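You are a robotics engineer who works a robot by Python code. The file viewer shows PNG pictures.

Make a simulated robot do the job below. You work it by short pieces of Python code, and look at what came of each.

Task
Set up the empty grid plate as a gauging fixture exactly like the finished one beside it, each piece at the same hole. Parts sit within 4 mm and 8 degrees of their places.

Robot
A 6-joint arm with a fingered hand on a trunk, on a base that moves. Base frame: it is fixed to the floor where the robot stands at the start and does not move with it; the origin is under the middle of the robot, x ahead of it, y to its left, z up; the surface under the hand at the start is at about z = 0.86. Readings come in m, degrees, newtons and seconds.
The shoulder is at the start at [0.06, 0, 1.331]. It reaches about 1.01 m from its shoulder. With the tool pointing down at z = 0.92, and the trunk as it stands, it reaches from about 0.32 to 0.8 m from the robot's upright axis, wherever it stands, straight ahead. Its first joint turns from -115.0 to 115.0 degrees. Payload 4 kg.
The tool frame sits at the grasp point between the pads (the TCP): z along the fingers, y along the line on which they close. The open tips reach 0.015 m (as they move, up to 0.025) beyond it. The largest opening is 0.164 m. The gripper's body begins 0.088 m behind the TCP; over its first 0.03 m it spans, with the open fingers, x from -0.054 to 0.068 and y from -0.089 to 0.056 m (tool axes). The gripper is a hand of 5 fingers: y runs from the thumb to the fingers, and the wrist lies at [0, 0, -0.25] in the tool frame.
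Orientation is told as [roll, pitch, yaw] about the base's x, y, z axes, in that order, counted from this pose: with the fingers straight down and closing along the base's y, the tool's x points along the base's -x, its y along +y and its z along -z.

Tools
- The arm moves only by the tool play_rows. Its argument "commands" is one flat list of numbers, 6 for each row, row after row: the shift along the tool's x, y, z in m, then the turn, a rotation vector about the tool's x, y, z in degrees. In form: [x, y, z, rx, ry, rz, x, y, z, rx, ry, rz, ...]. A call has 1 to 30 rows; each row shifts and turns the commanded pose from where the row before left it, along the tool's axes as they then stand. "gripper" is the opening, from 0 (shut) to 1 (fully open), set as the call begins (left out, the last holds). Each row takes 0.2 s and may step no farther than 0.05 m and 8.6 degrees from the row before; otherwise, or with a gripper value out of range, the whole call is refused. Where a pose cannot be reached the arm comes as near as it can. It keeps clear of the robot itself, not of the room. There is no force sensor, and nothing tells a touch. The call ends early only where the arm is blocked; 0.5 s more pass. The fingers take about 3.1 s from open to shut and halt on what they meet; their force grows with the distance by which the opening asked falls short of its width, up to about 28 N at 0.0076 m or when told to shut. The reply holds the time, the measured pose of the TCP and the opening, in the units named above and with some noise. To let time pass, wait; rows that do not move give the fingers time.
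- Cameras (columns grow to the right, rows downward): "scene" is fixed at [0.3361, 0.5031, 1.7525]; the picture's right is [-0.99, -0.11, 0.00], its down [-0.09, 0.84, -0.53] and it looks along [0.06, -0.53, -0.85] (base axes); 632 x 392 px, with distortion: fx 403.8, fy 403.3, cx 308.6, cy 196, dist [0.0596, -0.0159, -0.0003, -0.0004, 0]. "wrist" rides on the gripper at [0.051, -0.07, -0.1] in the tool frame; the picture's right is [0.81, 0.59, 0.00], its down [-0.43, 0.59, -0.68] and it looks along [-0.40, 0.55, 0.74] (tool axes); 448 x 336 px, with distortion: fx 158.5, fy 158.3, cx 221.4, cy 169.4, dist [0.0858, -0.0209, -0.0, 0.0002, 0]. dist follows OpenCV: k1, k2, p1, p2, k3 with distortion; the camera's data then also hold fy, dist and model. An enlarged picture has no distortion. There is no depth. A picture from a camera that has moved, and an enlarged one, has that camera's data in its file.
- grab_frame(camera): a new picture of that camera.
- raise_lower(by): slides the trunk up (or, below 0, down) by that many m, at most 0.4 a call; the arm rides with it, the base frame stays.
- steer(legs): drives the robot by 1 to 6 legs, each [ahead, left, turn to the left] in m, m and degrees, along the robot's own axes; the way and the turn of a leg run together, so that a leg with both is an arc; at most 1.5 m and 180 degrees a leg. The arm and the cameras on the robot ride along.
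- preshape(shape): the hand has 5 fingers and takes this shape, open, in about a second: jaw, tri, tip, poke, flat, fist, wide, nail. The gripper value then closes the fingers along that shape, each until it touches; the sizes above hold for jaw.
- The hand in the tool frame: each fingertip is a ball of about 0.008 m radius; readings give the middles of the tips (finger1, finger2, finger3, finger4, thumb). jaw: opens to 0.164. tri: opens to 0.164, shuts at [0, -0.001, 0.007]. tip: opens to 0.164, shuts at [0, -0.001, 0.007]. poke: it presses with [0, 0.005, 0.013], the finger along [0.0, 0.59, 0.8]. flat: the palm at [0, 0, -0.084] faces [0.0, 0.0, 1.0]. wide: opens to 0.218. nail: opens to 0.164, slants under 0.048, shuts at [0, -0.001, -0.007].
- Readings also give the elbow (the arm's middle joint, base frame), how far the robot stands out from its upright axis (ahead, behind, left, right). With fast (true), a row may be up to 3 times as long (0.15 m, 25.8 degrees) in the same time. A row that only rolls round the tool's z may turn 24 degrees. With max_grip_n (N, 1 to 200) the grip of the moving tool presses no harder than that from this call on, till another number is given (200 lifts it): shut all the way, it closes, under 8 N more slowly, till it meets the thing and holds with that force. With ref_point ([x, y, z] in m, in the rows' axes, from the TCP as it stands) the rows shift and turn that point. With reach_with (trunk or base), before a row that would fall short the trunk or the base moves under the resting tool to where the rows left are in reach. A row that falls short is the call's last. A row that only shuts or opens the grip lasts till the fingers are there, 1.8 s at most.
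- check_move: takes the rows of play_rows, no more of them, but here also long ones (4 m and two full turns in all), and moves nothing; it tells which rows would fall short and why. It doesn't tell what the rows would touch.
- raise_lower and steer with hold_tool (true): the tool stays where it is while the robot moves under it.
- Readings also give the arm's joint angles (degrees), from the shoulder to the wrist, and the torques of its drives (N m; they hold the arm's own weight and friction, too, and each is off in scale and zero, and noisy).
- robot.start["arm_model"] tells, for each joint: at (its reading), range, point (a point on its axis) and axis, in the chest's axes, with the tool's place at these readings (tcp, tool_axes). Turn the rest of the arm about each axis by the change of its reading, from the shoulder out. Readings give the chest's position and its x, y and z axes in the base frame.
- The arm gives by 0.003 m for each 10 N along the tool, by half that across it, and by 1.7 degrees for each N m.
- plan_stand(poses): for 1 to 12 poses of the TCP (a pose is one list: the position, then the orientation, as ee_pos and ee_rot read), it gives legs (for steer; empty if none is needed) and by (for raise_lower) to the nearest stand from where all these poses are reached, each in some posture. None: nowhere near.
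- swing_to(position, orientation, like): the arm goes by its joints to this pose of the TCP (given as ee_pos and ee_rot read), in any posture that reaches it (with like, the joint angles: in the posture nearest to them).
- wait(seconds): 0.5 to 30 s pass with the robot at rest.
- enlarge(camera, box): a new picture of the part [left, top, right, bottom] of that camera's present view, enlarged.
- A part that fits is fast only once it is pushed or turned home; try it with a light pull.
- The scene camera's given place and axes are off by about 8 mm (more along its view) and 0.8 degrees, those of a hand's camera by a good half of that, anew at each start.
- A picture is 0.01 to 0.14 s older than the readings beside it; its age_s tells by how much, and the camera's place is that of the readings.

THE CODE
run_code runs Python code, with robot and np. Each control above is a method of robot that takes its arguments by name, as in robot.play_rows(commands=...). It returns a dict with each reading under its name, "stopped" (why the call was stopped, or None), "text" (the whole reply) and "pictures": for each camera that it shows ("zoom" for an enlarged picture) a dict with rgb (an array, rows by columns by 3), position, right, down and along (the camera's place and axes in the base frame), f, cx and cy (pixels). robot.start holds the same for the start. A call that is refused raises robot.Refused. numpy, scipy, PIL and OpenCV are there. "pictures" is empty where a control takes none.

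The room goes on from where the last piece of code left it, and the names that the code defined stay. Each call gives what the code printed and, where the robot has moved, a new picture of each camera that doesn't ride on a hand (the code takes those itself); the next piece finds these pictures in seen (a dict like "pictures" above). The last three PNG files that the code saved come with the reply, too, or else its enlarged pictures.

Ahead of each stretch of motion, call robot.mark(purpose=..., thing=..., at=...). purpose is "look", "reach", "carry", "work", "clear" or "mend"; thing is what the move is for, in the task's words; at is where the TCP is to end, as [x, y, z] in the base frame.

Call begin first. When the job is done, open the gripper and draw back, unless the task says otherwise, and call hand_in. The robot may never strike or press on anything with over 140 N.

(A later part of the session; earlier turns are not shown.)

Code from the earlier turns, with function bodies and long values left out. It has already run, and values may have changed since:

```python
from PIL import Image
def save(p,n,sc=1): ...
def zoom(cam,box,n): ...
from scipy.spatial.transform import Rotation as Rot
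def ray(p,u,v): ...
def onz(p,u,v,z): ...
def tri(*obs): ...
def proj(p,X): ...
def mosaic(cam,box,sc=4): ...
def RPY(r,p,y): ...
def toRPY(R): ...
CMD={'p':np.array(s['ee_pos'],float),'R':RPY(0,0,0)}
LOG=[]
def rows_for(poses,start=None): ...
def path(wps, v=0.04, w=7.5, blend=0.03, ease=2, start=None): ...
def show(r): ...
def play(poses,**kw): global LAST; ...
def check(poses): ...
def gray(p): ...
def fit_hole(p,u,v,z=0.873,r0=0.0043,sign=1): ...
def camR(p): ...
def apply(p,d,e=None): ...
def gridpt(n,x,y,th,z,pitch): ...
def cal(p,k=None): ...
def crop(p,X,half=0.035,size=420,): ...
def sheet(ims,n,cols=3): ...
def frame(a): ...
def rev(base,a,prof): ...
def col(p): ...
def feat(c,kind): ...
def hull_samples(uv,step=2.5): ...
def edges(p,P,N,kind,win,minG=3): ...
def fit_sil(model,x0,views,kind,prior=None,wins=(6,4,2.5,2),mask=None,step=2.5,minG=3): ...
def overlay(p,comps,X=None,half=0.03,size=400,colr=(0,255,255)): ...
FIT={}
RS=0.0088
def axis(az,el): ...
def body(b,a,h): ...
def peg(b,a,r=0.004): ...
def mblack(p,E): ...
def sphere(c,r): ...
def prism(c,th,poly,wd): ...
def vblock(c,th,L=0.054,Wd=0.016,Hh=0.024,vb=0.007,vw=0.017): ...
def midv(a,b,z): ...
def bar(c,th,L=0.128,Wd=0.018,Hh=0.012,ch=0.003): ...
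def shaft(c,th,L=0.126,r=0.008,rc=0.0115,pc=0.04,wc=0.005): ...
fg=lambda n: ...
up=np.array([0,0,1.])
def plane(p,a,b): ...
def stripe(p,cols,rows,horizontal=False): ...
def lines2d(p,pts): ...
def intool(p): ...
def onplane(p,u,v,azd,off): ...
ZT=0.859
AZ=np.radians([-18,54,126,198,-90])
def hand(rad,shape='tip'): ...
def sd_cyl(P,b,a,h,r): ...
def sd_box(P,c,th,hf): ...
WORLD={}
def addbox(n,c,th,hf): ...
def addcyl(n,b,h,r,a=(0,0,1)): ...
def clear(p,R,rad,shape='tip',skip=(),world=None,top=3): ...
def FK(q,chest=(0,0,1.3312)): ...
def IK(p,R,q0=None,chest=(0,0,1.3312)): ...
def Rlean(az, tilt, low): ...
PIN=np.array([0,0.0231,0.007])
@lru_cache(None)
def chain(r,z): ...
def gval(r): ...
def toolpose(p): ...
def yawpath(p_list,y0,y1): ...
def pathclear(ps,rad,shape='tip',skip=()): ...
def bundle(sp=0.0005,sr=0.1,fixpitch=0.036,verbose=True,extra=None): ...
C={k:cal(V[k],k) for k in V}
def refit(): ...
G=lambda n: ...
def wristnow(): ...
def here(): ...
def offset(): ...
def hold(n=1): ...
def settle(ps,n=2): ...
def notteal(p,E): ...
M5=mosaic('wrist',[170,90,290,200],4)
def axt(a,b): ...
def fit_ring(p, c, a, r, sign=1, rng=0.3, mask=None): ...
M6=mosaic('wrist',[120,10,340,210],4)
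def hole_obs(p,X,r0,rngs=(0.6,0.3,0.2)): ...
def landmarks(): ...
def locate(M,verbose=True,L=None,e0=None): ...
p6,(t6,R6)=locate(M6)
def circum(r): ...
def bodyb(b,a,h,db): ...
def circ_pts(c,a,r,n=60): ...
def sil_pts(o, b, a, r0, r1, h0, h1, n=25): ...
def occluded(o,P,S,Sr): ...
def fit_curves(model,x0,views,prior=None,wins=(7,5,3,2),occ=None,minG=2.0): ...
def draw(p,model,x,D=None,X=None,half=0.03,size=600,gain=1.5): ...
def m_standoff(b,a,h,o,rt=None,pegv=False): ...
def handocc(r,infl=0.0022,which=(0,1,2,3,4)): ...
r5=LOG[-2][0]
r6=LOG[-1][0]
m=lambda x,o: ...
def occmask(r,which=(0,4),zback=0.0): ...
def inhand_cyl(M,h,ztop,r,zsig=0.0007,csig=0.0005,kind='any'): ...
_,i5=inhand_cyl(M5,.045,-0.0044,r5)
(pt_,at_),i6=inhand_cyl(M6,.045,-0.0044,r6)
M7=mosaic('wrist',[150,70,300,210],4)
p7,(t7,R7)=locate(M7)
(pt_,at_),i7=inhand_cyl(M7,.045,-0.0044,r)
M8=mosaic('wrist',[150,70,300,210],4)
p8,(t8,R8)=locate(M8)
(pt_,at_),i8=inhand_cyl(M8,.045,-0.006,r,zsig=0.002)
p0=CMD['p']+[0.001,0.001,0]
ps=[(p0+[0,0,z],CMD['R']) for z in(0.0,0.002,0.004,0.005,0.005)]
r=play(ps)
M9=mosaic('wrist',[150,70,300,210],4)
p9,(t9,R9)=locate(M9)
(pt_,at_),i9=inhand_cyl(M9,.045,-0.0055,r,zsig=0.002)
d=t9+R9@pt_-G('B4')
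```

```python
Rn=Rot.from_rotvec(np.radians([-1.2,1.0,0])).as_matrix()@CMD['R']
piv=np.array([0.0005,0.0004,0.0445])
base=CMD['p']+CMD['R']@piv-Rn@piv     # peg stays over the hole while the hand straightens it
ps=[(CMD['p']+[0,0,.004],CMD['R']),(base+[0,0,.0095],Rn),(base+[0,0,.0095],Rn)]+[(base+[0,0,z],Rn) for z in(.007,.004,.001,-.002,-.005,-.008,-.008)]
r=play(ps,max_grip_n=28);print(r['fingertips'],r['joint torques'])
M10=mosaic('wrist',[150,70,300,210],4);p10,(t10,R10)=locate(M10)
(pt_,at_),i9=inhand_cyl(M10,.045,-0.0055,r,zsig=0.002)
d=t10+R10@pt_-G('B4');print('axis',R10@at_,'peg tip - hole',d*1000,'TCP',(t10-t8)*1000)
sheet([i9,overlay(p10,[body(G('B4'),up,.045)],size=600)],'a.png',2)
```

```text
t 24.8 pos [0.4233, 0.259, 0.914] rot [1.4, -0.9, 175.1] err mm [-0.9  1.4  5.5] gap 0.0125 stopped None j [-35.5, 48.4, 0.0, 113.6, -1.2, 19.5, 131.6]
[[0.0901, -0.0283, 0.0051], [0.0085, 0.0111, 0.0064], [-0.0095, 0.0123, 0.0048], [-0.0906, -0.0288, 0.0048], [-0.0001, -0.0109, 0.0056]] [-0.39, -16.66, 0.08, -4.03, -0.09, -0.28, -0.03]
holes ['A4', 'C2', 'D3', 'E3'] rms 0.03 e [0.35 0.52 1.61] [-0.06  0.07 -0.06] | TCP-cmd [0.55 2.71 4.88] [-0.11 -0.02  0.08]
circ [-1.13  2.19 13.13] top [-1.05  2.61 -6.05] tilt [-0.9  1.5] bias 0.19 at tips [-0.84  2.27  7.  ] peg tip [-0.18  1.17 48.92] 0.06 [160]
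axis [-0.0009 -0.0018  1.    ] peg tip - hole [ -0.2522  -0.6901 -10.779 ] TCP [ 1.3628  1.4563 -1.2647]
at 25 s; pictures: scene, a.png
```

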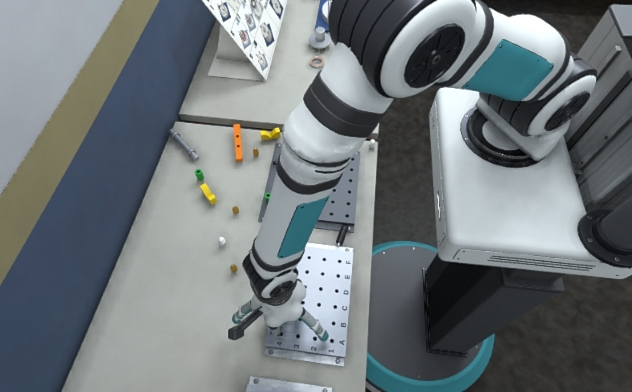

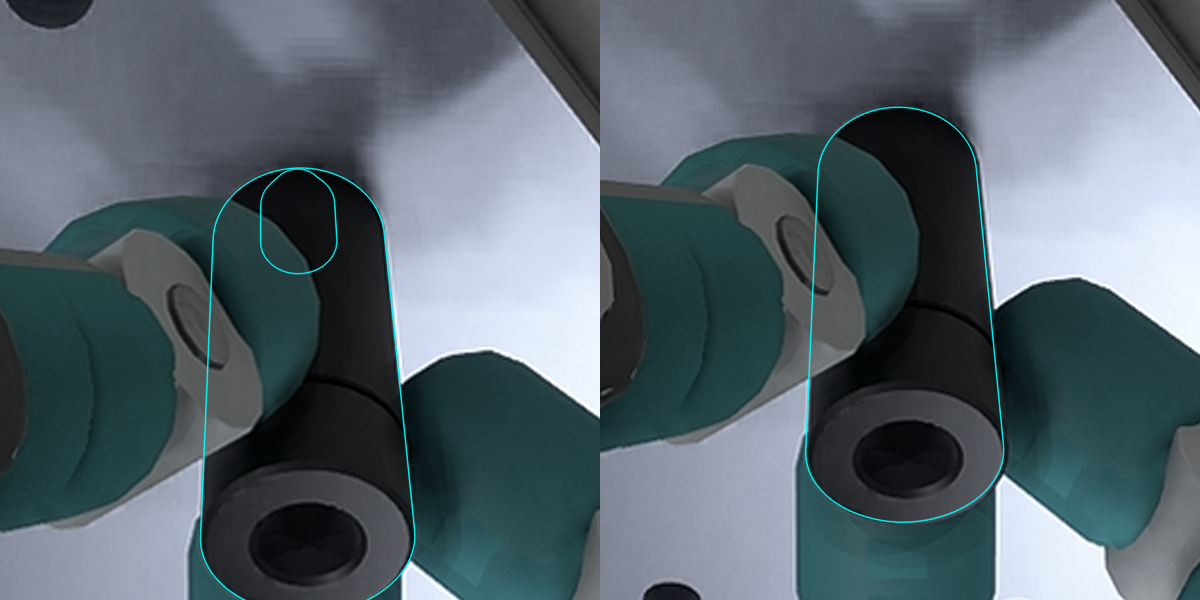

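```python
print(CMD['p'])
p0=CMD['p'].copy()
r=play([(p0+[0,0,z],CMD['R']) for z in(.003,.0055,.007,.007)]);print(r['fingertips'],r['joint torques'])
M11=mosaic('wrist',[150,70,300,210],4);p11,(t11,R11)=locate(M11)
(pt_,at_),i9=inhand_cyl(M11,.045,-0.0055,r,zsig=0.002)
d=t11+R11@pt_-G('B4');print('axis',R11@at_,'peg tip - hole',d*1000,'TCP',(t11-t10)*1000)
def rise(p,b,h,r):
    S,Sr=handocc(r,which=(0,4));pt=intool(p['src']);Rw=camR(p)@camR(pt).T;tw=p['position']-Rw@pt['position'];S=S@Rw.T+tw
    def mk(p,E):
        d=np.array([ray(p,u,v)[1] for u,v in E]);w_=S-p['position'];t=d@w_.T
        return ~(((w_**2).sum(1)[None]-t**2<Sr[None]**2)&(t>0)).any(1)
    x,e,nn=fit_sil(lambda x:[bodyb(b+x[:3],-axt(x[3],x[4]),h,x[5])],np.zeros(6),[p],'any',mask=mk,wins=(7,5,3,2),step=2,prior=lambda x:np.r_[x[:2]/0.0001,x[5]/0.0002],minG=2)
    return (x[:3]*1000).round(2),np.degrees(x[3:5]).round(2)
for M,p,rr_ in((M8,p8,LOG[-4][0]),(M9,p9,LOG[-3][0]),(M10,p10,LOG[-2][0]),(M11,p11,r)):
    p['src']=M;print(rise(p,G('B4'),.045,rr_))
```

```text
[0.4242 0.2576 0.9085]
t 25.8 pos [0.4228, 0.2589, 0.9172] rot [1.4, -0.9, 175.0] err mm [-1.4  1.3  1.7] gap 0.0118 stopped None j [-35.6, 47.7, 0.0, 114.1, -1.2, 19.7, 131.6]
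[[0.088, -0.0281, 0.0045], [0.0082, 0.0119, 0.0057], [-0.0083, 0.0121, 0.0054], [-0.0872, -0.0292, 0.0062], [0.0003, -0.0122, 0.006]] [-0.18, -20.16, 0.43, -5.47, 0.05, 0.11, -0.11]
holes ['A4', 'C2', 'D3', 'E3'] rms 0.05 e [ 0.81 -0.05  0.28] [ 0.01  0.03 -0.05] | TCP-cmd [0.2  2.56 1.5 ] [-0.1   0.04  0.08]
circ [-0.18  1.3  13.51] top [-0.75  1.7  -6.02] tilt [-1.59  1.24] bias 0.11 at tips [-0.39  1.42  7.  ] peg tip [ 0.78  0.51 48.94] 0.13 [162]
axis [-0.0115  0.0036  0.9999] peg tip - hole [ 0.3635 -0.257  -7.2095] TCP [-0.3491 -0.1467  3.6226]
(array([0.  , 0.1 , 1.82]), array([ 0.04, -0.02]))
(array([ -9.2 , -11.91, -21.19]), array([2.33, 2.7 ]))
(array([ 0.3 , -0.01,  0.52]), array([-0.28, -0.25]))
(array([ 0.  , -0.58,  2.21]), array([-2.27, -3.56]))
at 26 s; pictures: scene, 191_zoom.png, 192_zoom.png, 193_zoom.png
```

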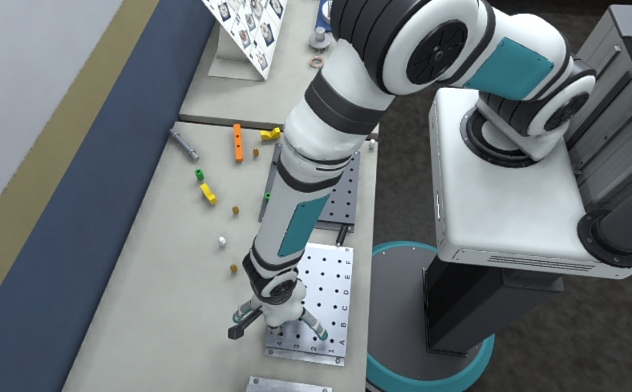

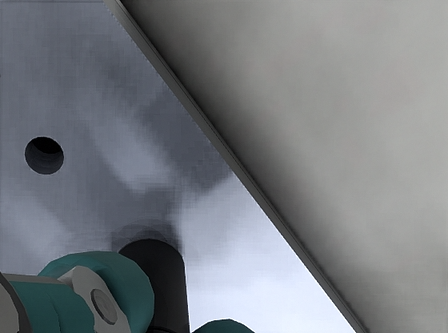

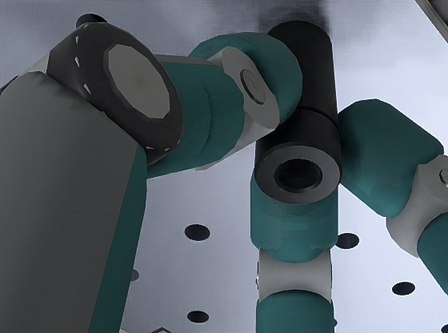

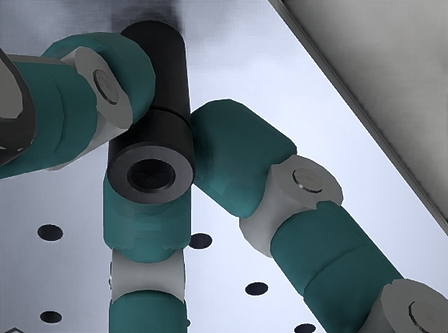

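```python
def hand(rad,shape='tip'):
    rad=np.broadcast_to(rad,5);P=[];Rr=[];L=[]
    for i,a in enumerate(AZ):
        for c,rr in ([chain(0.1165,-0.009),chain(0.105,0.0),chain(0.093,0.005)] if(shape=='tip' and i in(0,3)) else [chain(0.1165,-0.009),chain(0.105,0.0)] if(shape=='tiplight' and i in(0,3)) else [chain(round(float(rad[i]),4),0.007)]):
            P.append(np.stack([c[:,0]*np.cos(a),c[:,0]*np.sin(a),c[:,1]],1));Rr.append(rr);L+=[f'f{i+1}' if i<4 else 'th']*len(rr)
    ring=[(0.04*np.cos(a),0.04*np.sin(a),z) for a in np.linspace(0,6.28,12,endpoint=False) for z in(-.105,-.125)]
    P.append(ring);Rr.append([.02]*len(ring));L+=['palm']*len(ring)
    P.append([(0,0,z) for z in(-.15,-.18,-.21,-.25)]);Rr.append([.045,.045,.055,.06]);L+=['wrist']*4
    P.append([(0.053,-0.073,-0.106),(0.057,-0.078,-0.12),(0.045,-0.062,-0.14),(0.03,-0.042,-0.16)]);Rr.append([.018,.018,.015,.015]);L+=['cam']*4
    return np.vstack(P),np.concatenate(Rr),L
r=play([(CMD['p']-[0,0,z],CMD['R']) for z in(.002,.004,.004)])
robot.mark(purpose='clear',thing='black standoff',at=[float(v) for v in CMD['p']+[0,0,.05]])
r=play(hold(2),gripper=gval(0.0325));print(r['fingertips'])
addcyl('B4',G('B4'),.045,RS)
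x=FIT['red_l1'];x[2]=ZT+RS;x[4]=0
Rg=Rlean(x[3],45,90);pp=x[:3]+axis(x[3],0)*0.0115+[0,0,.002];pg=pp-Rg@PIN
print(pg,clear(pg,Rg,0.0325,skip=['red_l1']),clear(pg,Rg,[0,.024,.024,0,.008],skip=['red_l1']))
hov=pg+[0,0,.025]-[0,0.0015,0]
p0=CMD['p']
ps=settle(path([(p0+[0,0,.06],CMD['R']),((0.44,-0.16,0.98),Rlean(x[3],40,90)),(hov+[0,0,.025],Rg),(hov,Rg)],v=0.04,blend=0.025),1)
check(ps);pathclear(ps[2:],0.0325);print(len(ps),IK(hov,Rg))
robot.mark(purpose='reach',thing='lying red standoff',at=[float(v) for v in pg])
r=play(ps);print(r['fingertips'])
M12=mosaic('wrist',[100,20,340,230],4);p12,(t12,R12)=locate(M12);save(M12,'a.png',1.3)
```

```text
t 26.8 pos [0.4244, 0.259, 0.9131] rot [1.4, -0.9, 175.0] err mm [0.2 1.4 1.6] gap 0.0123 stopped None j [-35.5, 48.3, 0.0, 113.7, -1.2, 19.5, 131.6]
t 28.6 pos [0.424, 0.2582, 0.9131] rot [1.4, -0.9, 175.0] err mm [-0.2  0.6  1.6] gap 0.0487 stopped None j [-35.5, 48.4, 0.0, 113.8, -1.2, 19.3, 131.6]
[[0.1125, -0.0367, -0.0113], [0.019, 0.0259, 0.0064], [-0.0186, 0.0262, 0.0059], [-0.112, -0.036, -0.0091], [0.0, -0.0324, 0.0071]]
[ 0.442  -0.2443  0.8911] [(0.2, 'table', 'f2'), (14.1, 'v1', 'f1'), (17.6, 'red_s1', 'f4')] [(5.1, 'table', 'f2'), (14.1, 'v1', 'f1'), (17.6, 'red_s1', 'f4')]
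every row is in reach
fingertips at the last pose, as now bent (base frame): [[0.553, -0.227, 0.95], [0.46, -0.259, 0.893], [0.422, -0.259, 0.894], [0.329, -0.227, 0.949], [0.441, -0.217, 0.935]]
[(13.2, 'red_l1', 'f3', 14), (13.2, 'red_l1', 'f3', 15), (24.5, 'red_l1', 'f3', 13)]
18 (array([47.8, 68. ,  0. , 83.2, 30.6, 68.5, 20.4]), 12.5, 0.0)
t 33.4 pos [0.441, -0.2461, 0.9152] rot [-44.9, -0.2, -179.8] err mm [-1.  -0.3 -0.9] gap 0.0489 stopped None j [47.9, 67.5, 0.0, 84.0, 30.5, 68.2, 20.1]
[[0.1124, -0.037, -0.0112], [0.019, 0.0259, 0.0064], [-0.0186, 0.0262, 0.0059], [-0.1129, -0.0364, -0.0114], [0.0, -0.0324, 0.0071]]
holes ['r13', 'r14', 'r23', 'r24', 'r25', 'r32', 'r33', 'r34', 'r35', 'r41', 'r42', 'r50'] rms 0.09 e [ 0.55 -1.73  0.25] [-0.05  0.22  0.07] | TCP-cmd [-0.01  0.19 -0.41] [-0.01  0.1   0.15]
at 33 s; pictures: scene, a.png
```

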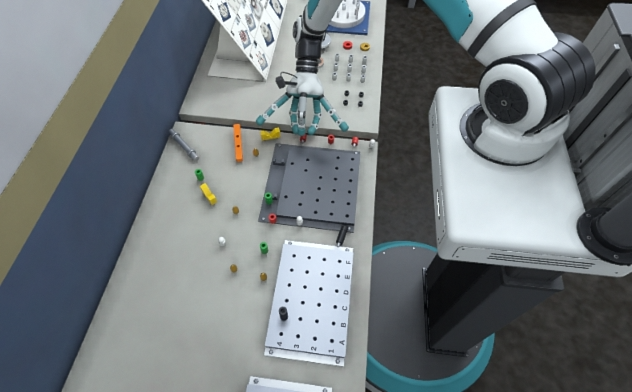

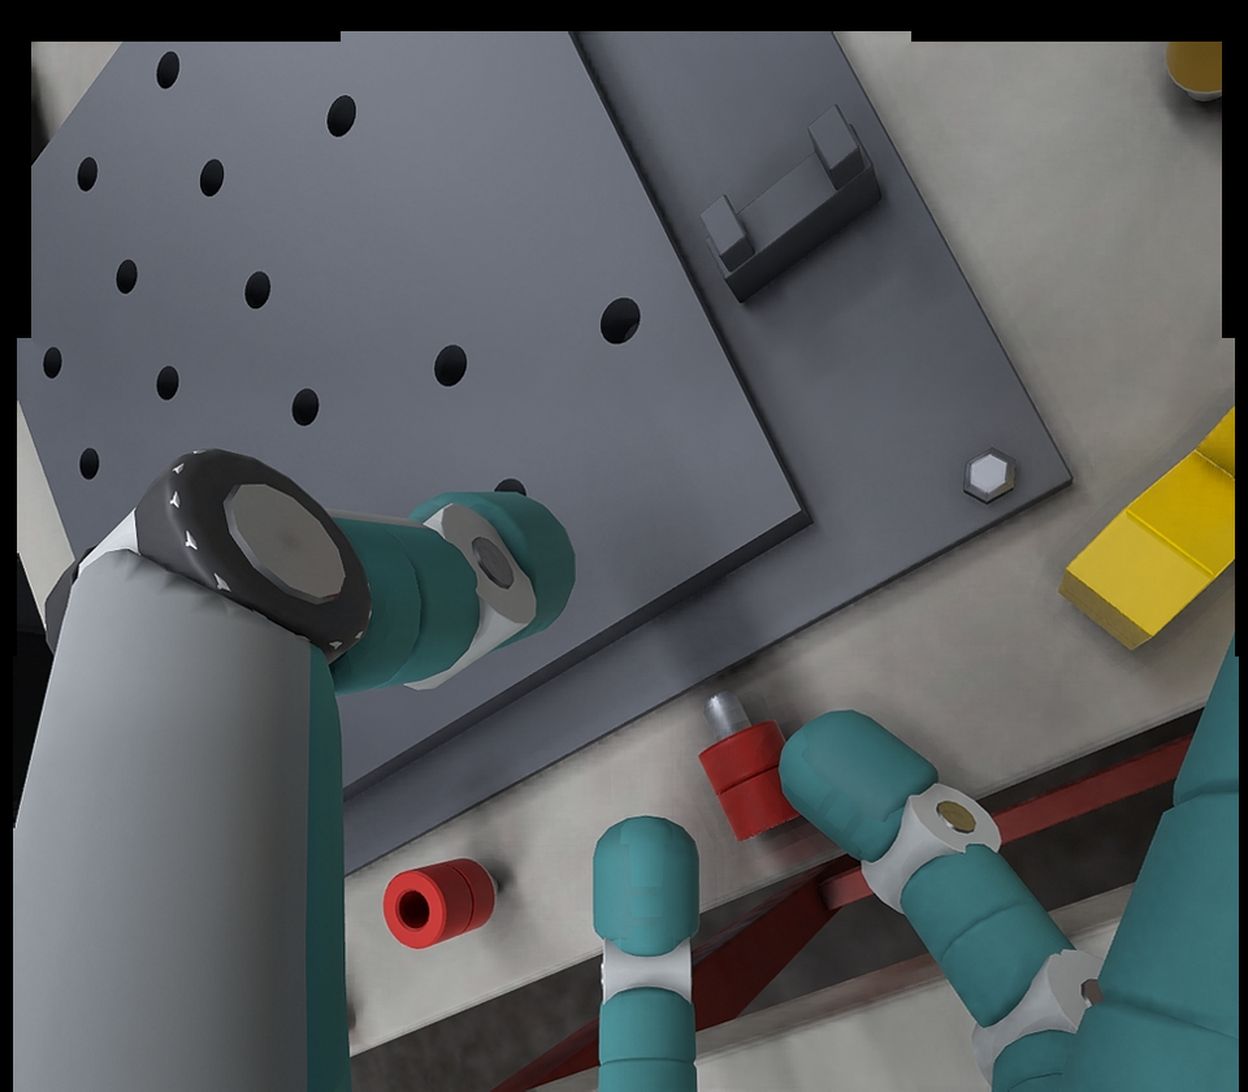

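```python
def worldocc(r,t,R,which=(0,1,2,3,4),infl=0.0022):
    S,Sr=handocc(r,infl,which);S=S@R.T+t
    def mk(p,E):
        if len(E)==0: return np.zeros(0,bool)
        d=np.array([ray(p,u,v)[1] for u,v in E]);w_=S-p['position'];t=d@w_.T
        return ~(((w_**2).sum(1)[None]-t**2<Sr[None]**2)&(t>0)).any(1)
    return mk
x=FIT['red_l1'];mk=worldocc(r,t12,R12)
m=lambda x:[body([x[0],x[1],ZT+RS],axis(x[2],0),.02)]
xx,e,nn=fit_sil(m,[x[0],x[1],x[3]],[p12,C['S0'],C['M0']],'red',mask=lambda p,E:mk(p,E) if p is p12 else np.ones(len(E),bool));print(xx[:2]*1000,np.degrees(xx[2]),e,nn,x[:2]*1000)
x[:2]=xx[:2];x[3]=xx[2]
pp=x[:3]+axis(x[3],0)*0.0115+[0,0,.0022];pg=pp-Rg@PIN
off=t12-CMD['p']
r=play(settle(path([(pg-off,Rg)],v=0.008,ease=1),1))
M13=mosaic('wrist',[130,40,310,220],4);p13,(t13,R13)=locate(M13);print('to want',(t13-pg)*1000)
Image.fromarray(overlay(p13,m(xx),size=800,half=0.05)).save('a.png')
```

```text
[ 441.936 -244.081] -90.79163428499511 0.295271963276889 [75, 47, 66] [ 441.9772 -244.1634]
t 34.8 pos [0.4405, -0.2433, 0.8908] rot [-44.9, -0.1, -179.8] err mm [-1.3  1.1 -0.9] gap 0.0489 stopped None j [47.9, 70.7, 0.0, 82.1, 30.9, 67.1, 19.3]
holes ['r32', 'r40', 'r41', 'r50'] rms 0.12 e [ 2.51 -1.45 -0.39] [-0.02  0.11  0.17] | TCP-cmd [-0.87  1.33 -0.04] [-0.01  0.    0.21]
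to want [-0.8601  1.1372  0.3697]
at 35 s; pictures: scene, a.png
```

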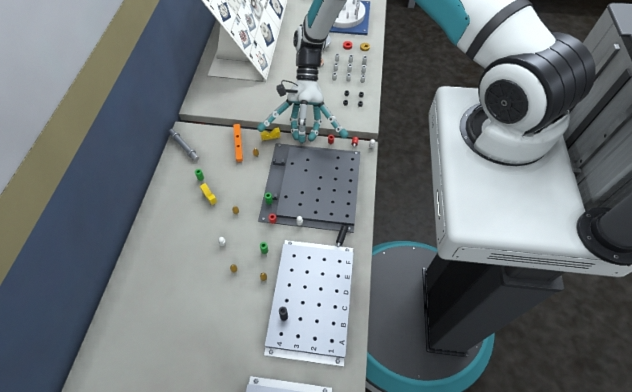

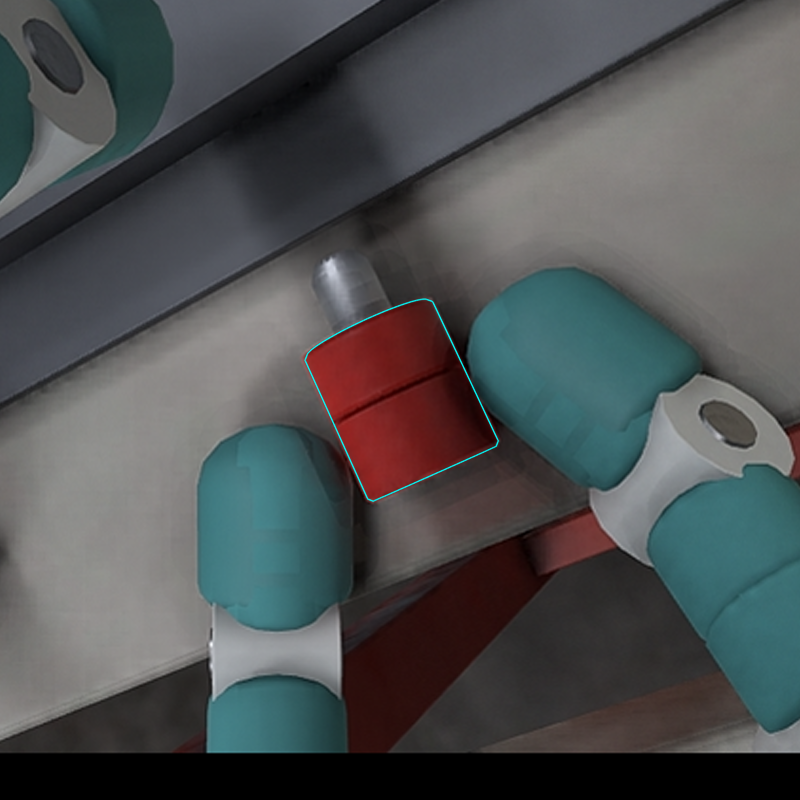

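```python
r=play([(CMD['p']+[0.0007,-0.001,-0.0004],CMD['R'])]*3,gripper=gval(0.021),max_grip_n=7);print(r['fingertips'],r['joint torques'])
M14=mosaic('wrist',[130,40,310,220],4);p14,(t14,R14)=locate(M14);print('to want',(t14-pg)*1000)
S14=cal(mosaic('scene',[270,110,340,155],6))
sheet([overlay(p14,m(xx),size=700,half=0.04),overlay(S14,m(xx),size=700,half=0.04)],'a.png',2)
```

```text
t 35.8 pos [0.4411, -0.2452, 0.8905] rot [-44.9, -0.2, -179.8] err mm [-1.4  0.2 -0.8] gap 0.0342 stopped None j [47.8, 71.0, 0.0, 81.8, 30.9, 67.1, 19.4]
[[0.1087, -0.035, -0.0069], [0.0155, 0.0183, 0.0064], [-0.0144, 0.0176, 0.0049], [-0.109, -0.0363, -0.0067], [0.0, -0.0189, 0.0043]] [-0.64, -25.13, 0.03, -5.75, 0.31, 1.07, -0.03]
holes ['r32', 'r40', 'r41', 'r50'] rms 0.09 e [ 0.35 -0.95  0.57] [0.05 0.13 0.06] | TCP-cmd [-1.14  2.27 -1.49] [0.01 0.1  0.2 ]
to want [-0.4301  1.0745 -1.4752]
at 36 s; pictures: scene, a.png
```

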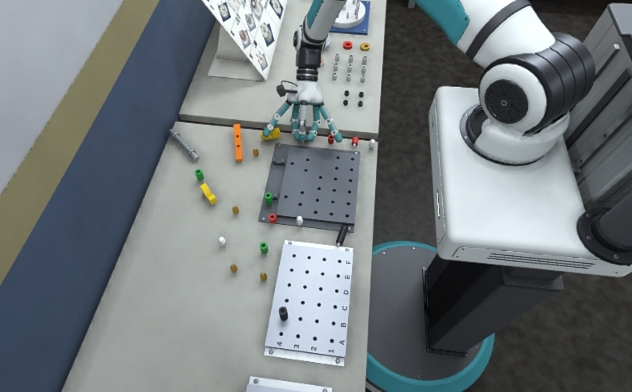

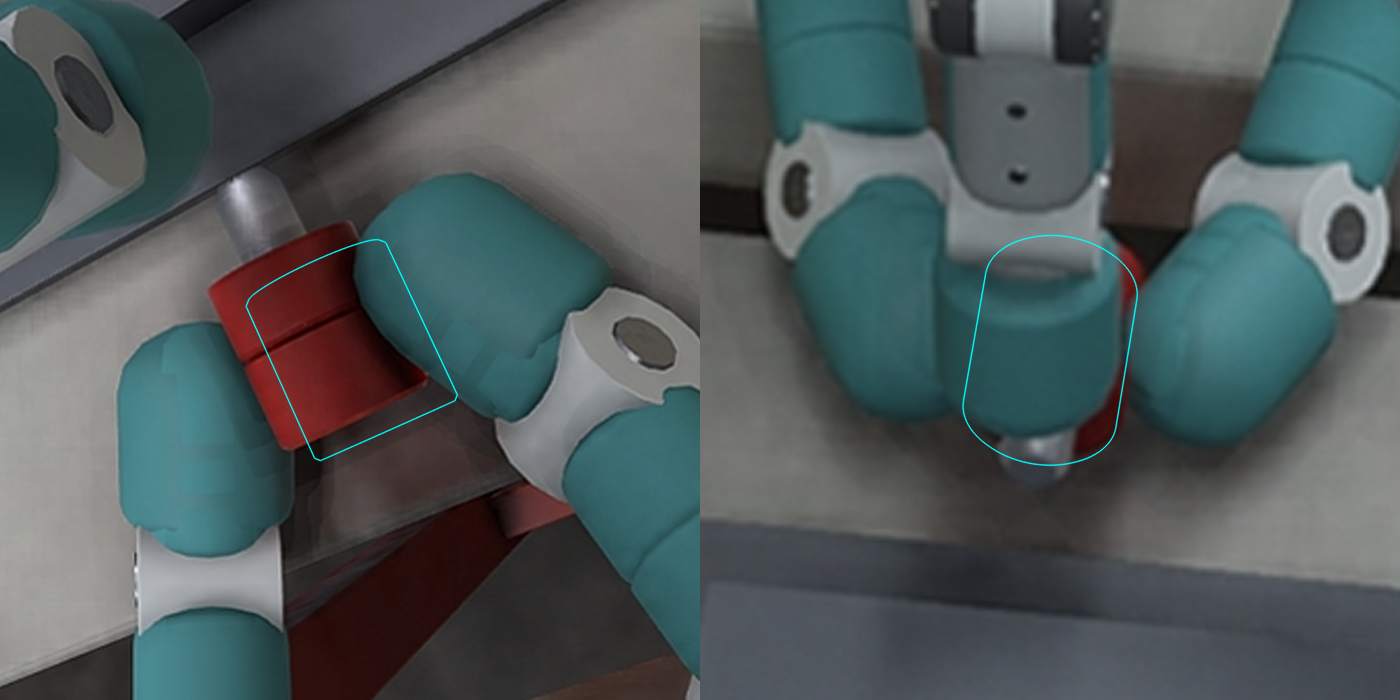

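```python
def inhand_gen(M,h,b0,a0,r,kind='red',psig=0.002,extra=None,wins=(10,7,5,3,2),asig=8,pegs=True):
    # standoff in the tool frame, from base point b0 and axis a0
    p=intool(M);u,v,a0=frame(a0);mk=worldocc(r,np.zeros(3),np.eye(3),which=(4,0,1),infl=0.002)
    A=lambda x:(a0+u*x[3]+v*x[4])/np.linalg.norm(a0+u*x[3]+v*x[4])
    m=lambda x:[bodyb(x[:3],A(x),h,x[5])]
    F=np.array(r['fingertips']);mid=(F[1]+F[2])/2
    def pr(x):
        d=mid-x[:3];d=d-A(x)*(d@A(x));return np.r_[d/psig,x[3:5]/np.radians(asig),x[5]/0.0002]
    x,e,nn=fit_sil(m,[*b0,0,0,0],[p],kind,mask=mk,wins=wins,step=2,prior=pr,minG=2)
    a=A(x);d=mid-x[:3]
    print('base',(x[:3]*1000).round(2),'axis',a,'angle to tool z',np.degrees(np.arctan2(a[1],-a[2])).round(1),'pinch at',round(d@a*1000,1),'off',((d-a*(d@a))*1000).round(1),'bias',round(x[5]*1000,2),round(e,2),nn)
    return (x[:3],a),overlay(p,m(x)+[peg(x[:3],a)],size=700,half=0.035)
a0=np.array([0,.707,-.707]);b0=np.array([0,.018,.0056])-a0*.0105+[0,.001,.001]
(b14,a14),i14=inhand_gen(M14,.02,b0,a0,r)
robot.mark(purpose='carry',thing='red standoff',at=[float(v) for v in G('B4')+[0,0,.045]])
r=play(settle(path([(CMD['p']+[0,0,.03],CMD['R'])],v=0.01,ease=1),1));print(r['fingertips'])
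M15=mosaic('wrist',[170,110,310,220],5)
(b15,a15),i15=inhand_gen(M15,.02,b14,a14,r)
sheet([i14,i15],'a.png',2)
```

```text
base [-0.51 10.26 12.69] axis [-0.0148  0.748  -0.6636] angle to tool z 48.4 pinch at 10.4 off [ 1.2 -0.1 -0.1] bias -0.01 0.12 [119]
t 37.8 pos [0.4425, -0.2441, 0.9197] rot [-45.0, -0.1, -179.8] err mm [ 0.   1.3 -1.6] gap 0.0328 stopped None j [47.8, 66.7, 0.0, 84.7, 30.6, 68.2, 20.2]
[[0.0897, -0.0289, 0.0052], [0.0155, 0.0158, 0.0049], [-0.0147, 0.0159, 0.0045], [-0.0956, -0.0307, 0.0031], [0.0002, -0.0169, 0.0031]]
base [ 0.29  8.85 11.52] axis [-0.0362  0.7443 -0.6669] angle to tool z 48.1 pinch at 9.7 off [ 0.5 -0.3 -0.3] bias -0.14 0.06 [142]
at 38 s; pictures: scene, a.png
```

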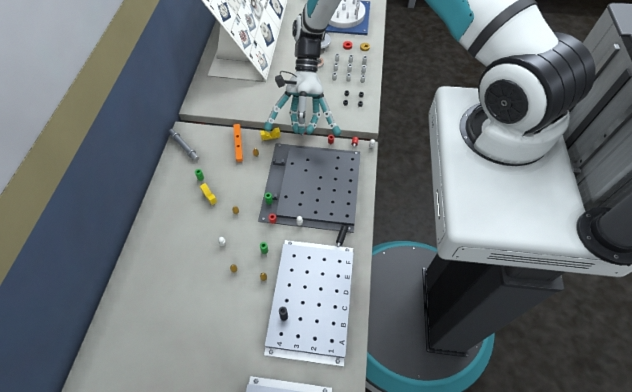

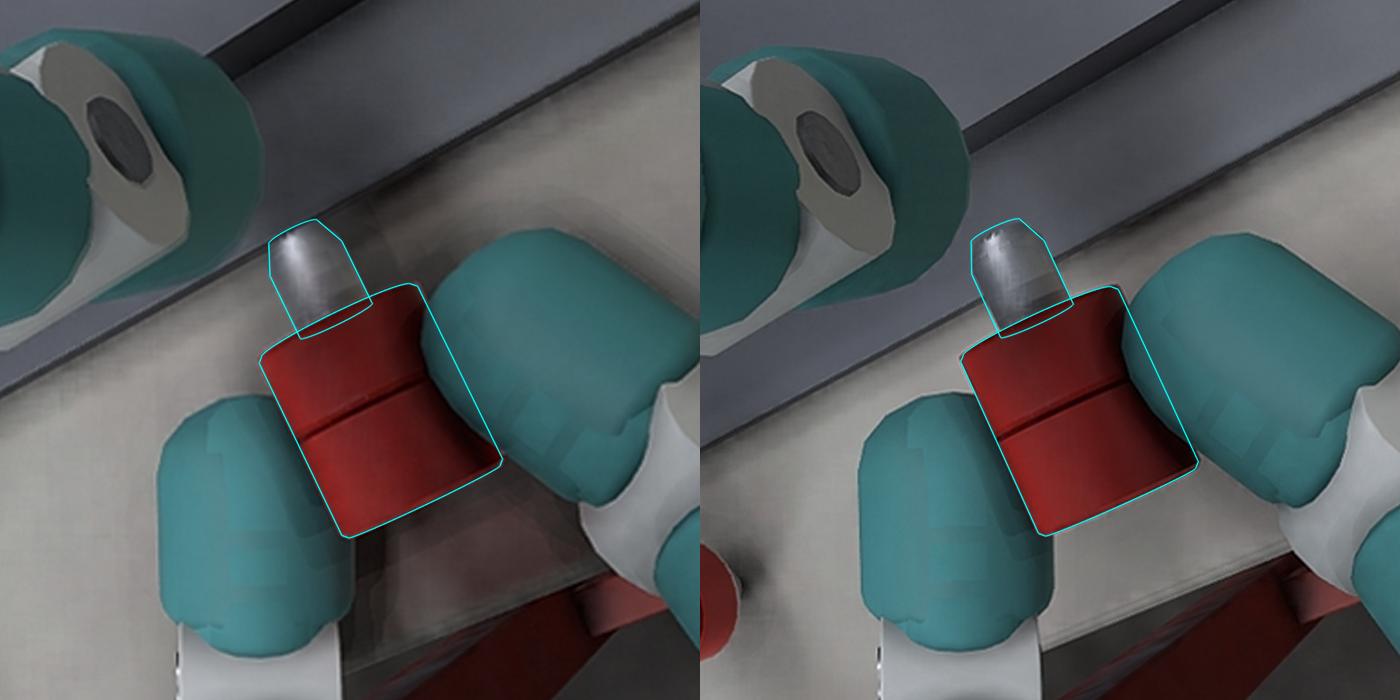

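```python
def align(R,a_tool,a_world=up):
    v=R@a_tool;c=np.cross(v,a_world);s_=np.linalg.norm(c)
    return R if s_<1e-9 else Rot.from_rotvec(c/s_*np.arctan2(s_,v@a_world)).as_matrix()@R
WORLD.pop('red_l1',None)
tipt=b15-a15*.01;top=G('B4')+[0,0,.045]
for azd in(-60,-50,-40,-30):
    R=align(Rlean(np.radians(azd),48,-90),a15);p=top-[0,0,.01]-R@tipt
    print(azd,IK(p,R,[-10,60,0,100,50,50,-160]),clear(p,R,[0,.022,.022,0,.017],top=4),clear(p,R,.033,top=4))
def trajIK(ps,q0):
    out=[];q=np.array(q0,float)
    for p,R in ps: q,mg,e=IK(p,R,q);out.append(np.r_[q,mg])
    return np.array(out)
def rollpath(pts,az0,az1,t0,t1,low0,low1,n=8):
    P=np.array(pts,float);L=np.r_[0,np.cumsum(np.linalg.norm(np.diff(P,axis=0),axis=1))];out=[]
    for u in np.linspace(0,1,n+1)[1:]:
        out.append((np.array([np.interp(u*L[-1],L,P[:,k]) for k in range(3)]),Rlean(np.radians(az0+(az1-az0)*u),t0+(t1-t0)*u,low0+(low1-low0)*u)))
    return out
Rp=align(Rlean(np.radians(-45),48,-90),a15);hov=top+[0,0,.008]-Rp@tipt-[0,0.0015,0]
p0=CMD['p']
wps=[(p0+[0,0,.05],CMD['R'])]+rollpath([p0+[0,0,.05],(0.45,-0.14,1.04),(0.45,0.12,1.04),hov+[0,0,.05]],-90,-45,45,48,90,270)[:-1]+[(hov+[0,0,.05],Rp),(hov,Rp)]
ps=settle(path(wps,v=0.035,w=8.3,blend=0.02),1)
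print(len(ps));check(ps);pathclear(ps,0.022);J=trajIK(ps,r['joint angles']);print(J[::3])
```

```text
-60 (array([ -10.1,   60.9,    0. ,  104.4,   61. ,   54.1, -165.5]), 6.5, 0.0) [(1.9, 'B4', 'f2'), (10.0, 'plate', 'f1'), (16.5, 'brass4', 'th'), (20.0, 'pflange', 'f1')] [(4.3, 'brass4', 'th'), (7.4, 'plate', 'th'), (11.8, 'B4', 'f2'), (17.2, 'pflange', 'th')]
-50 (array([ -11.6,   62.9,    0. ,   98.2,   51.5,   58.5, -162.9]), 9.1, 0.0) [(1.9, 'B4', 'f2'), (10.0, 'plate', 'f1'), (16.8, 'brass4', 'th'), (20.0, 'pflange', 'f1')] [(5.0, 'brass4', 'th'), (8.4, 'plate', 'th'), (11.8, 'B4', 'f2'), (18.3, 'pflange', 'th')]
-40 (array([ -13.6,   65.1,    0. ,   92. ,   43.4,   63.3, -161.7]), 10.3, 0.0) [(1.9, 'B4', 'f2'), (10.0, 'plate', 'f1'), (20.0, 'pflange', 'f1'), (20.3, 'green2', 'cam')] [(9.0, 'plate', 'th'), (11.8, 'B4', 'f2'), (14.2, 'brass4', 'th'), (18.9, 'pflange', 'th')]
-30 (array([ -15.9,   67.4,    0. ,   85.9,   36.5,   68.3, -161.8]), 10.2, 0.0) [(1.9, 'B4', 'f2'), (10.0, 'plate', 'f1'), (20.0, 'pflange', 'f1'), (26.2, 'table', 'f1')] [(9.8, 'plate', 'th'), (11.8, 'B4', 'f2'), (19.4, 'pflange', 'th'), (22.2, 'table', 'th')]
32
every row is in reach
fingertips at the last pose, as now bent (base frame): [[0.382, 0.175, 0.912], [0.412, 0.247, 0.948], [0.434, 0.268, 0.949], [0.514, 0.303, 0.918], [0.44, 0.242, 0.925]]
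[(7.9, 'B4', 'th', 30), (7.9, 'B4', 'th', 31), (10.6, 'B4', 'th', 29)]
[[  47.8   65.6    0.    84.8   30.5   69.1   20.8   11.9]
 [  45.3   57.2    0.    91.8   30.3   70.8   10.7   10.2]
 [  39.9   51.2    0.    98.1   30.6   70.8  -10.3   10.2]
 [  33.9   46.9    0.   103.1   31.5   70.2  -31.1   10.8]
 [  26.7   45.4    0.   106.9   33.4   68.2  -52.3   12.8]
 [  19.1   44.6    0.   109.    35.7   66.8  -72.9   14.2]
 [  11.    44.5    0.   109.5   38.    66.   -93.    15. ]
 [   3.    45.6    0.   108.2   40.2   65.6 -112.7   15.4]
 [  -4.6   49.4    0.   105.3   42.4   64.6 -133.4   16.4]
 [ -11.2   53.5    0.   101.6   45.2   63.8 -155.    17. ]
 [ -12.4   61.4    0.    96.8   46.8   61.5 -161.4   10.6]]
at 40 s; pictures: scene
```

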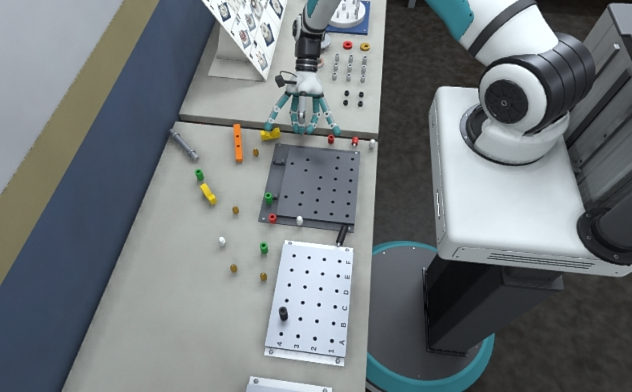

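```python
Rp=align(Rlean(np.radians(-40),48,-90),a15);hov=top+[0,0,.008]-Rp@tipt-[0,0.0015,0]
wps=[(p0+[0,0,.04],CMD['R'])]+rollpath([p0+[0,0,.04],(0.45,-0.14,1.04),(0.45,0.12,1.04),hov+[0,0,.045]],-90,-40,45,48,90,270)[:-1]+[(hov+[0,0,.045],Rp),(hov,Rp)]
ps=path(wps,v=0.035,w=8.5,blend=0.02)
print(len(ps));pathclear(ps,0.022);rw=np.array(rows_for(ps)).reshape(-1,6);print(np.linalg.norm(rw[:,:3],axis=1).max(),np.linalg.norm(rw[:,3:],axis=1).max())
if len(ps)>30: ps=path(wps,v=0.045,w=8.5,blend=0.02);print(len(ps))
r=play(ps);print(r['fingertips'])
M16=mosaic('wrist',[100,40,340,260],4);p16,tR=locate(M16);save(M16,'a.png',1.3)
S16=cal(mosaic('scene',[245,275,330,335],6));save(S16,'b.png',2)
```

```text
31
[(7.8, 'B4', 'th', 30), (10.4, 'B4', 'th', 29), (26.8, 'B4', 'th', 28)]
0.02155420319784319 8.253974694429717
30
t 49.2 pos [0.4349, 0.2503, 0.9407] rot [48.0, -2.0, 50.0] err mm [-0.3  2.2  1.3] gap 0.0328 stopped None j [-13.8, 61.6, 0.0, 95.0, 43.4, 63.4, -161.4]
[[0.0897, -0.0289, 0.0052], [0.0155, 0.0158, 0.0049], [-0.0147, 0.0159, 0.0045], [-0.0956, -0.0307, 0.0031], [0.0002, -0.0169, 0.0031]]
holes ['A2', 'A4', 'B2', 'B3', 'C1', 'C2', 'C3', 'C4'] rms 0.06 e [ 1.05 -1.15  0.3 ] [ 0.03  0.12 -0.17] | TCP-cmd [-1.18  2.23  0.3 ] [-0.07 -0.01  0.03]
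at 51 s; pictures: scene, a.png, b.png
```

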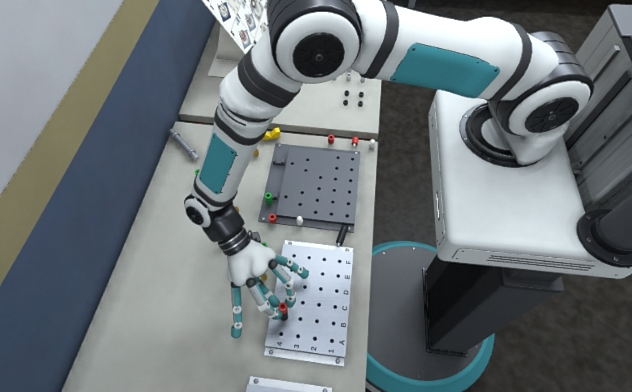

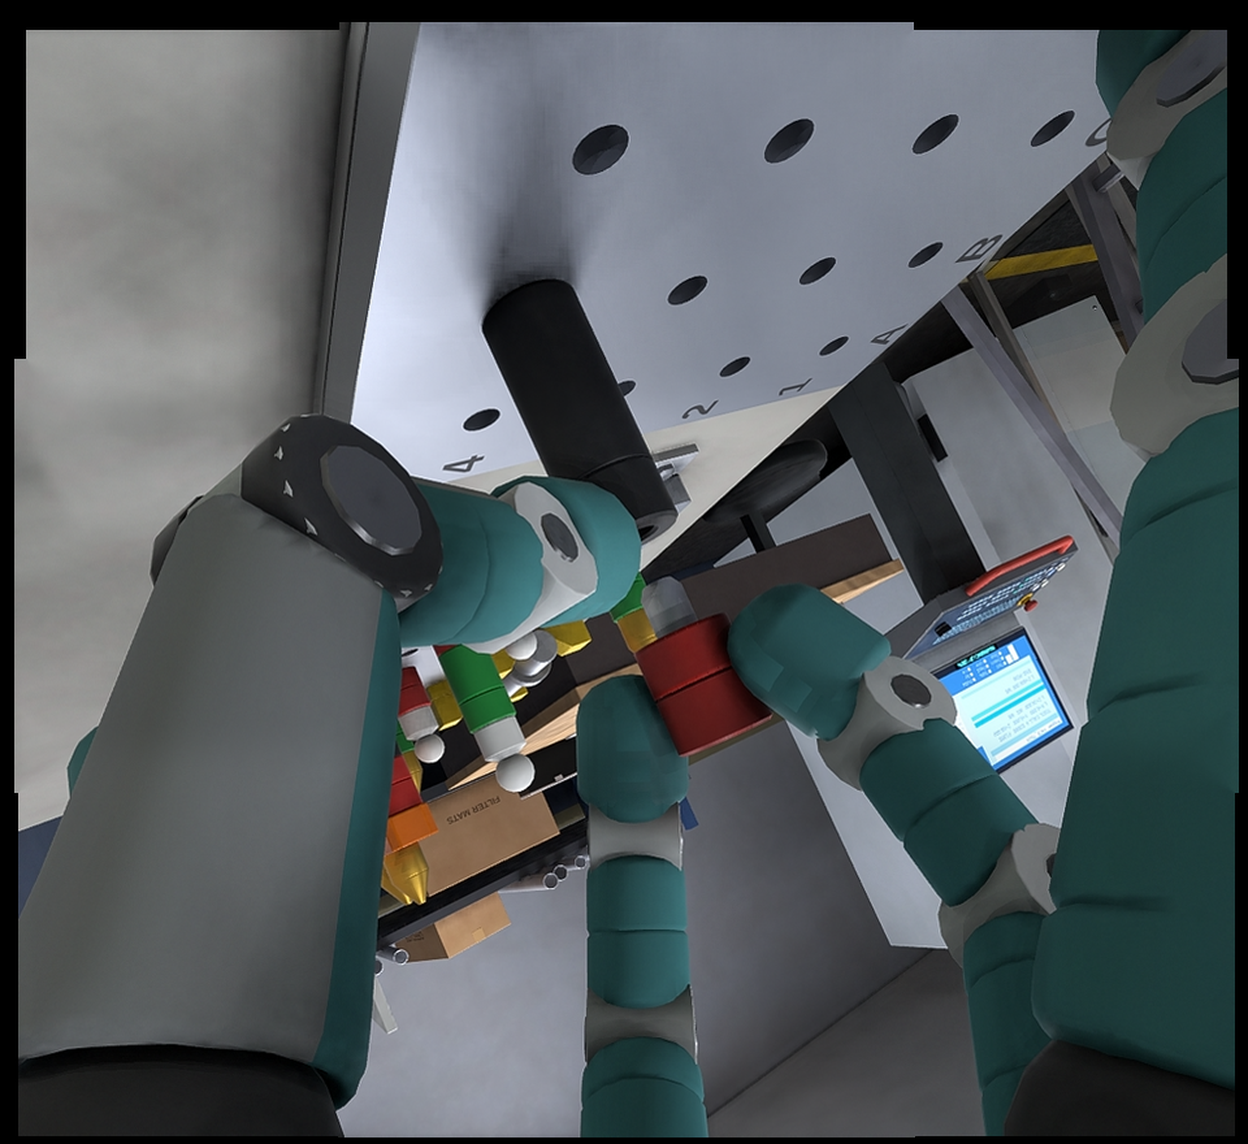

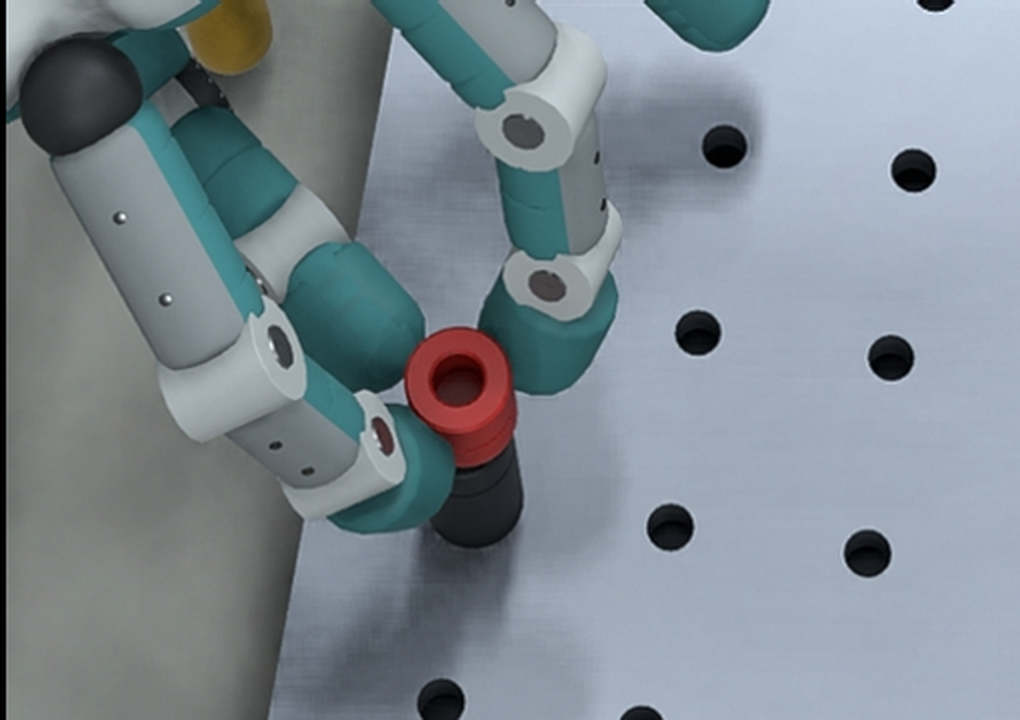

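```python
def handmask(r,t,R,X,infl=0.0018,margin=0.006):
    S,Sr=handocc(r,infl);S=S@R.T+t
    ring=np.array([(0.04*np.cos(a),0.04*np.sin(a),z) for a in np.linspace(0,6.28,12,endpoint=False) for z in(-.105,-.125)]+[(0,0,z) for z in(-.15,-.18,-.21,-.25)])
    S=np.vstack([S,ring@R.T+t]);Sr=np.r_[Sr,[.021]*24,[.045,.045,.055,.06]]
    def mk(p,E):
        if len(E)==0: return np.zeros(0,bool)
        d=np.array([ray(p,u,v)[1] for u,v in E]);w_=S-p['position'];t=d@w_.T;L=np.linalg.norm(X-p['position'])
        return ~(((w_**2).sum(1)[None]-t**2<Sr[None]**2)&(t>0)&(t<L+margin)).any(1)
    return mk
def upax(a,b):
    v=np.array([np.tan(a),np.tan(b),1.]);return v/np.linalg.norm(v)
def fit_world(views,kind,h,b0,mk,a0=(0,0),bsig=(.003,.003,.003),asig=5,wins=(10,7,5,3,2),name=''):
    m=lambda x:[bodyb(x[:3],upax(x[3],x[4]),h,x[5])]
    x,e,nn=fit_sil(m,[*b0,*a0,0],views,kind,mask=mk,wins=wins,step=2,prior=lambda x:np.r_[(x[:3]-b0)/np.array(bsig),x[3:5]/np.radians(asig),x[5]/0.0002],minG=2)
    a=upax(x[3],x[4]);print(name,'base',(x[:3]*1000).round(2),'tilt',np.degrees(x[3:5]).round(2),'bias',round(x[5]*1000,2),round(e,2),nn)
    return x[:3],a,[overlay(p,m(x),size=500,half=0.035) for p in views]
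t16,R16=tR
b0=t16+R16@b15
br,ar,i1=fit_world([p16,S16],'red',.02,b0,handmask(r,t16,R16,b0),name='red');print('pred',b0*1000)
mkb=handmask(r,t16,R16,top)
bb,ab,i2=fit_world([p16,S16],'black',.045,G('B4'),lambda p,E:mkb(p,E)&((p is p16)|(E[:,1]>238)),bsig=(.0003,.0003,.0001),wins=(5,3,2),name='post')
print('post top',(bb+ab*.045-top)*1000,'peg tip - top',(br-ar*.01-(bb+ab*.045))*1000)
sheet(i1+i2,'a.png',2)
```

```text
red base [421.41 261.65 938.74] tilt [ 0.78 -1.13] bias 0.03 0.19 [56, 46]
pred [422.733  259.4111 938.5676]
post base [423.89 258.33 875.08] tilt [-0.02  0.05] bias 0.15 0.0 [205, 40]
post top [-0.0431 -0.3257 -0.2017] peg tip - top [-2.6002  3.4776  8.6642]
at 51 s; pictures: a.png
```

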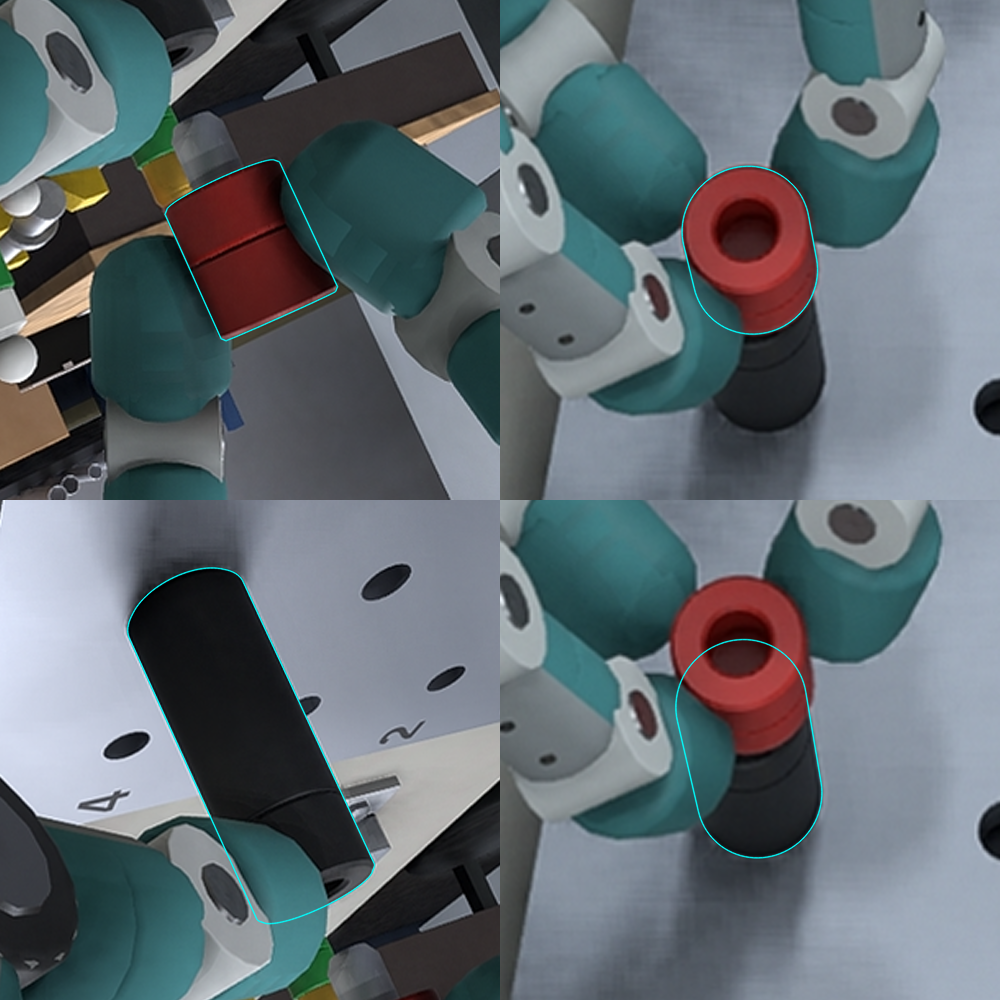

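```python
sock=bb+ab*.045;d=br-ar*.01-sock
r=play(settle([(CMD['p']-[d[0],d[1]+0.0005,d[2]-0.003],CMD['R'])],2))
M17=mosaic('wrist',[130,40,340,220],4);p17,(t17,R17)=locate(M17)
S17=cal(mosaic('scene',[250,280,320,335],6))
b0=br+t17-t16
br,ar,i1=fit_world([p17,S17],'red',.02,b0,handmask(r,t17,R17,b0),name='red',wins=(5,3,2));print('pred',b0*1000)
print('peg tip - socket',(br-ar*.01-sock)*1000,r['joint torques'])
sheet(i1,'a.png',2)
```

```text
t 54.2 pos [0.4376, 0.2475, 0.9347] rot [48.0, -2.0, 50.0] err mm [-0.2  3.4  1. ] gap 0.0328 stopped None j [-13.3, 62.6, 0.0, 94.1, 43.0, 63.6, -161.6]
holes ['A4', 'B3', 'C1', 'C2', 'C3', 'C4'] rms 0.1 e [ 0.37 -0.97 -0.06] [-0.07 -0.01 -0.04] | TCP-cmd [-0.9   2.23  0.71] [-0.18 -0.09  0.06]
red base [424.22 257.59 933.56] tilt [ 0.95 -1.83] bias 0.01 0.07 [65, 47]
pred [424.2841 257.6676 933.4803]
peg tip - socket [ 0.1867 -0.4589  3.4897] [-0.49, -22.58, 0.26, -5.38, 0.28, 1.22, 0.02]
at 55 s; pictures: scene, a.png
```

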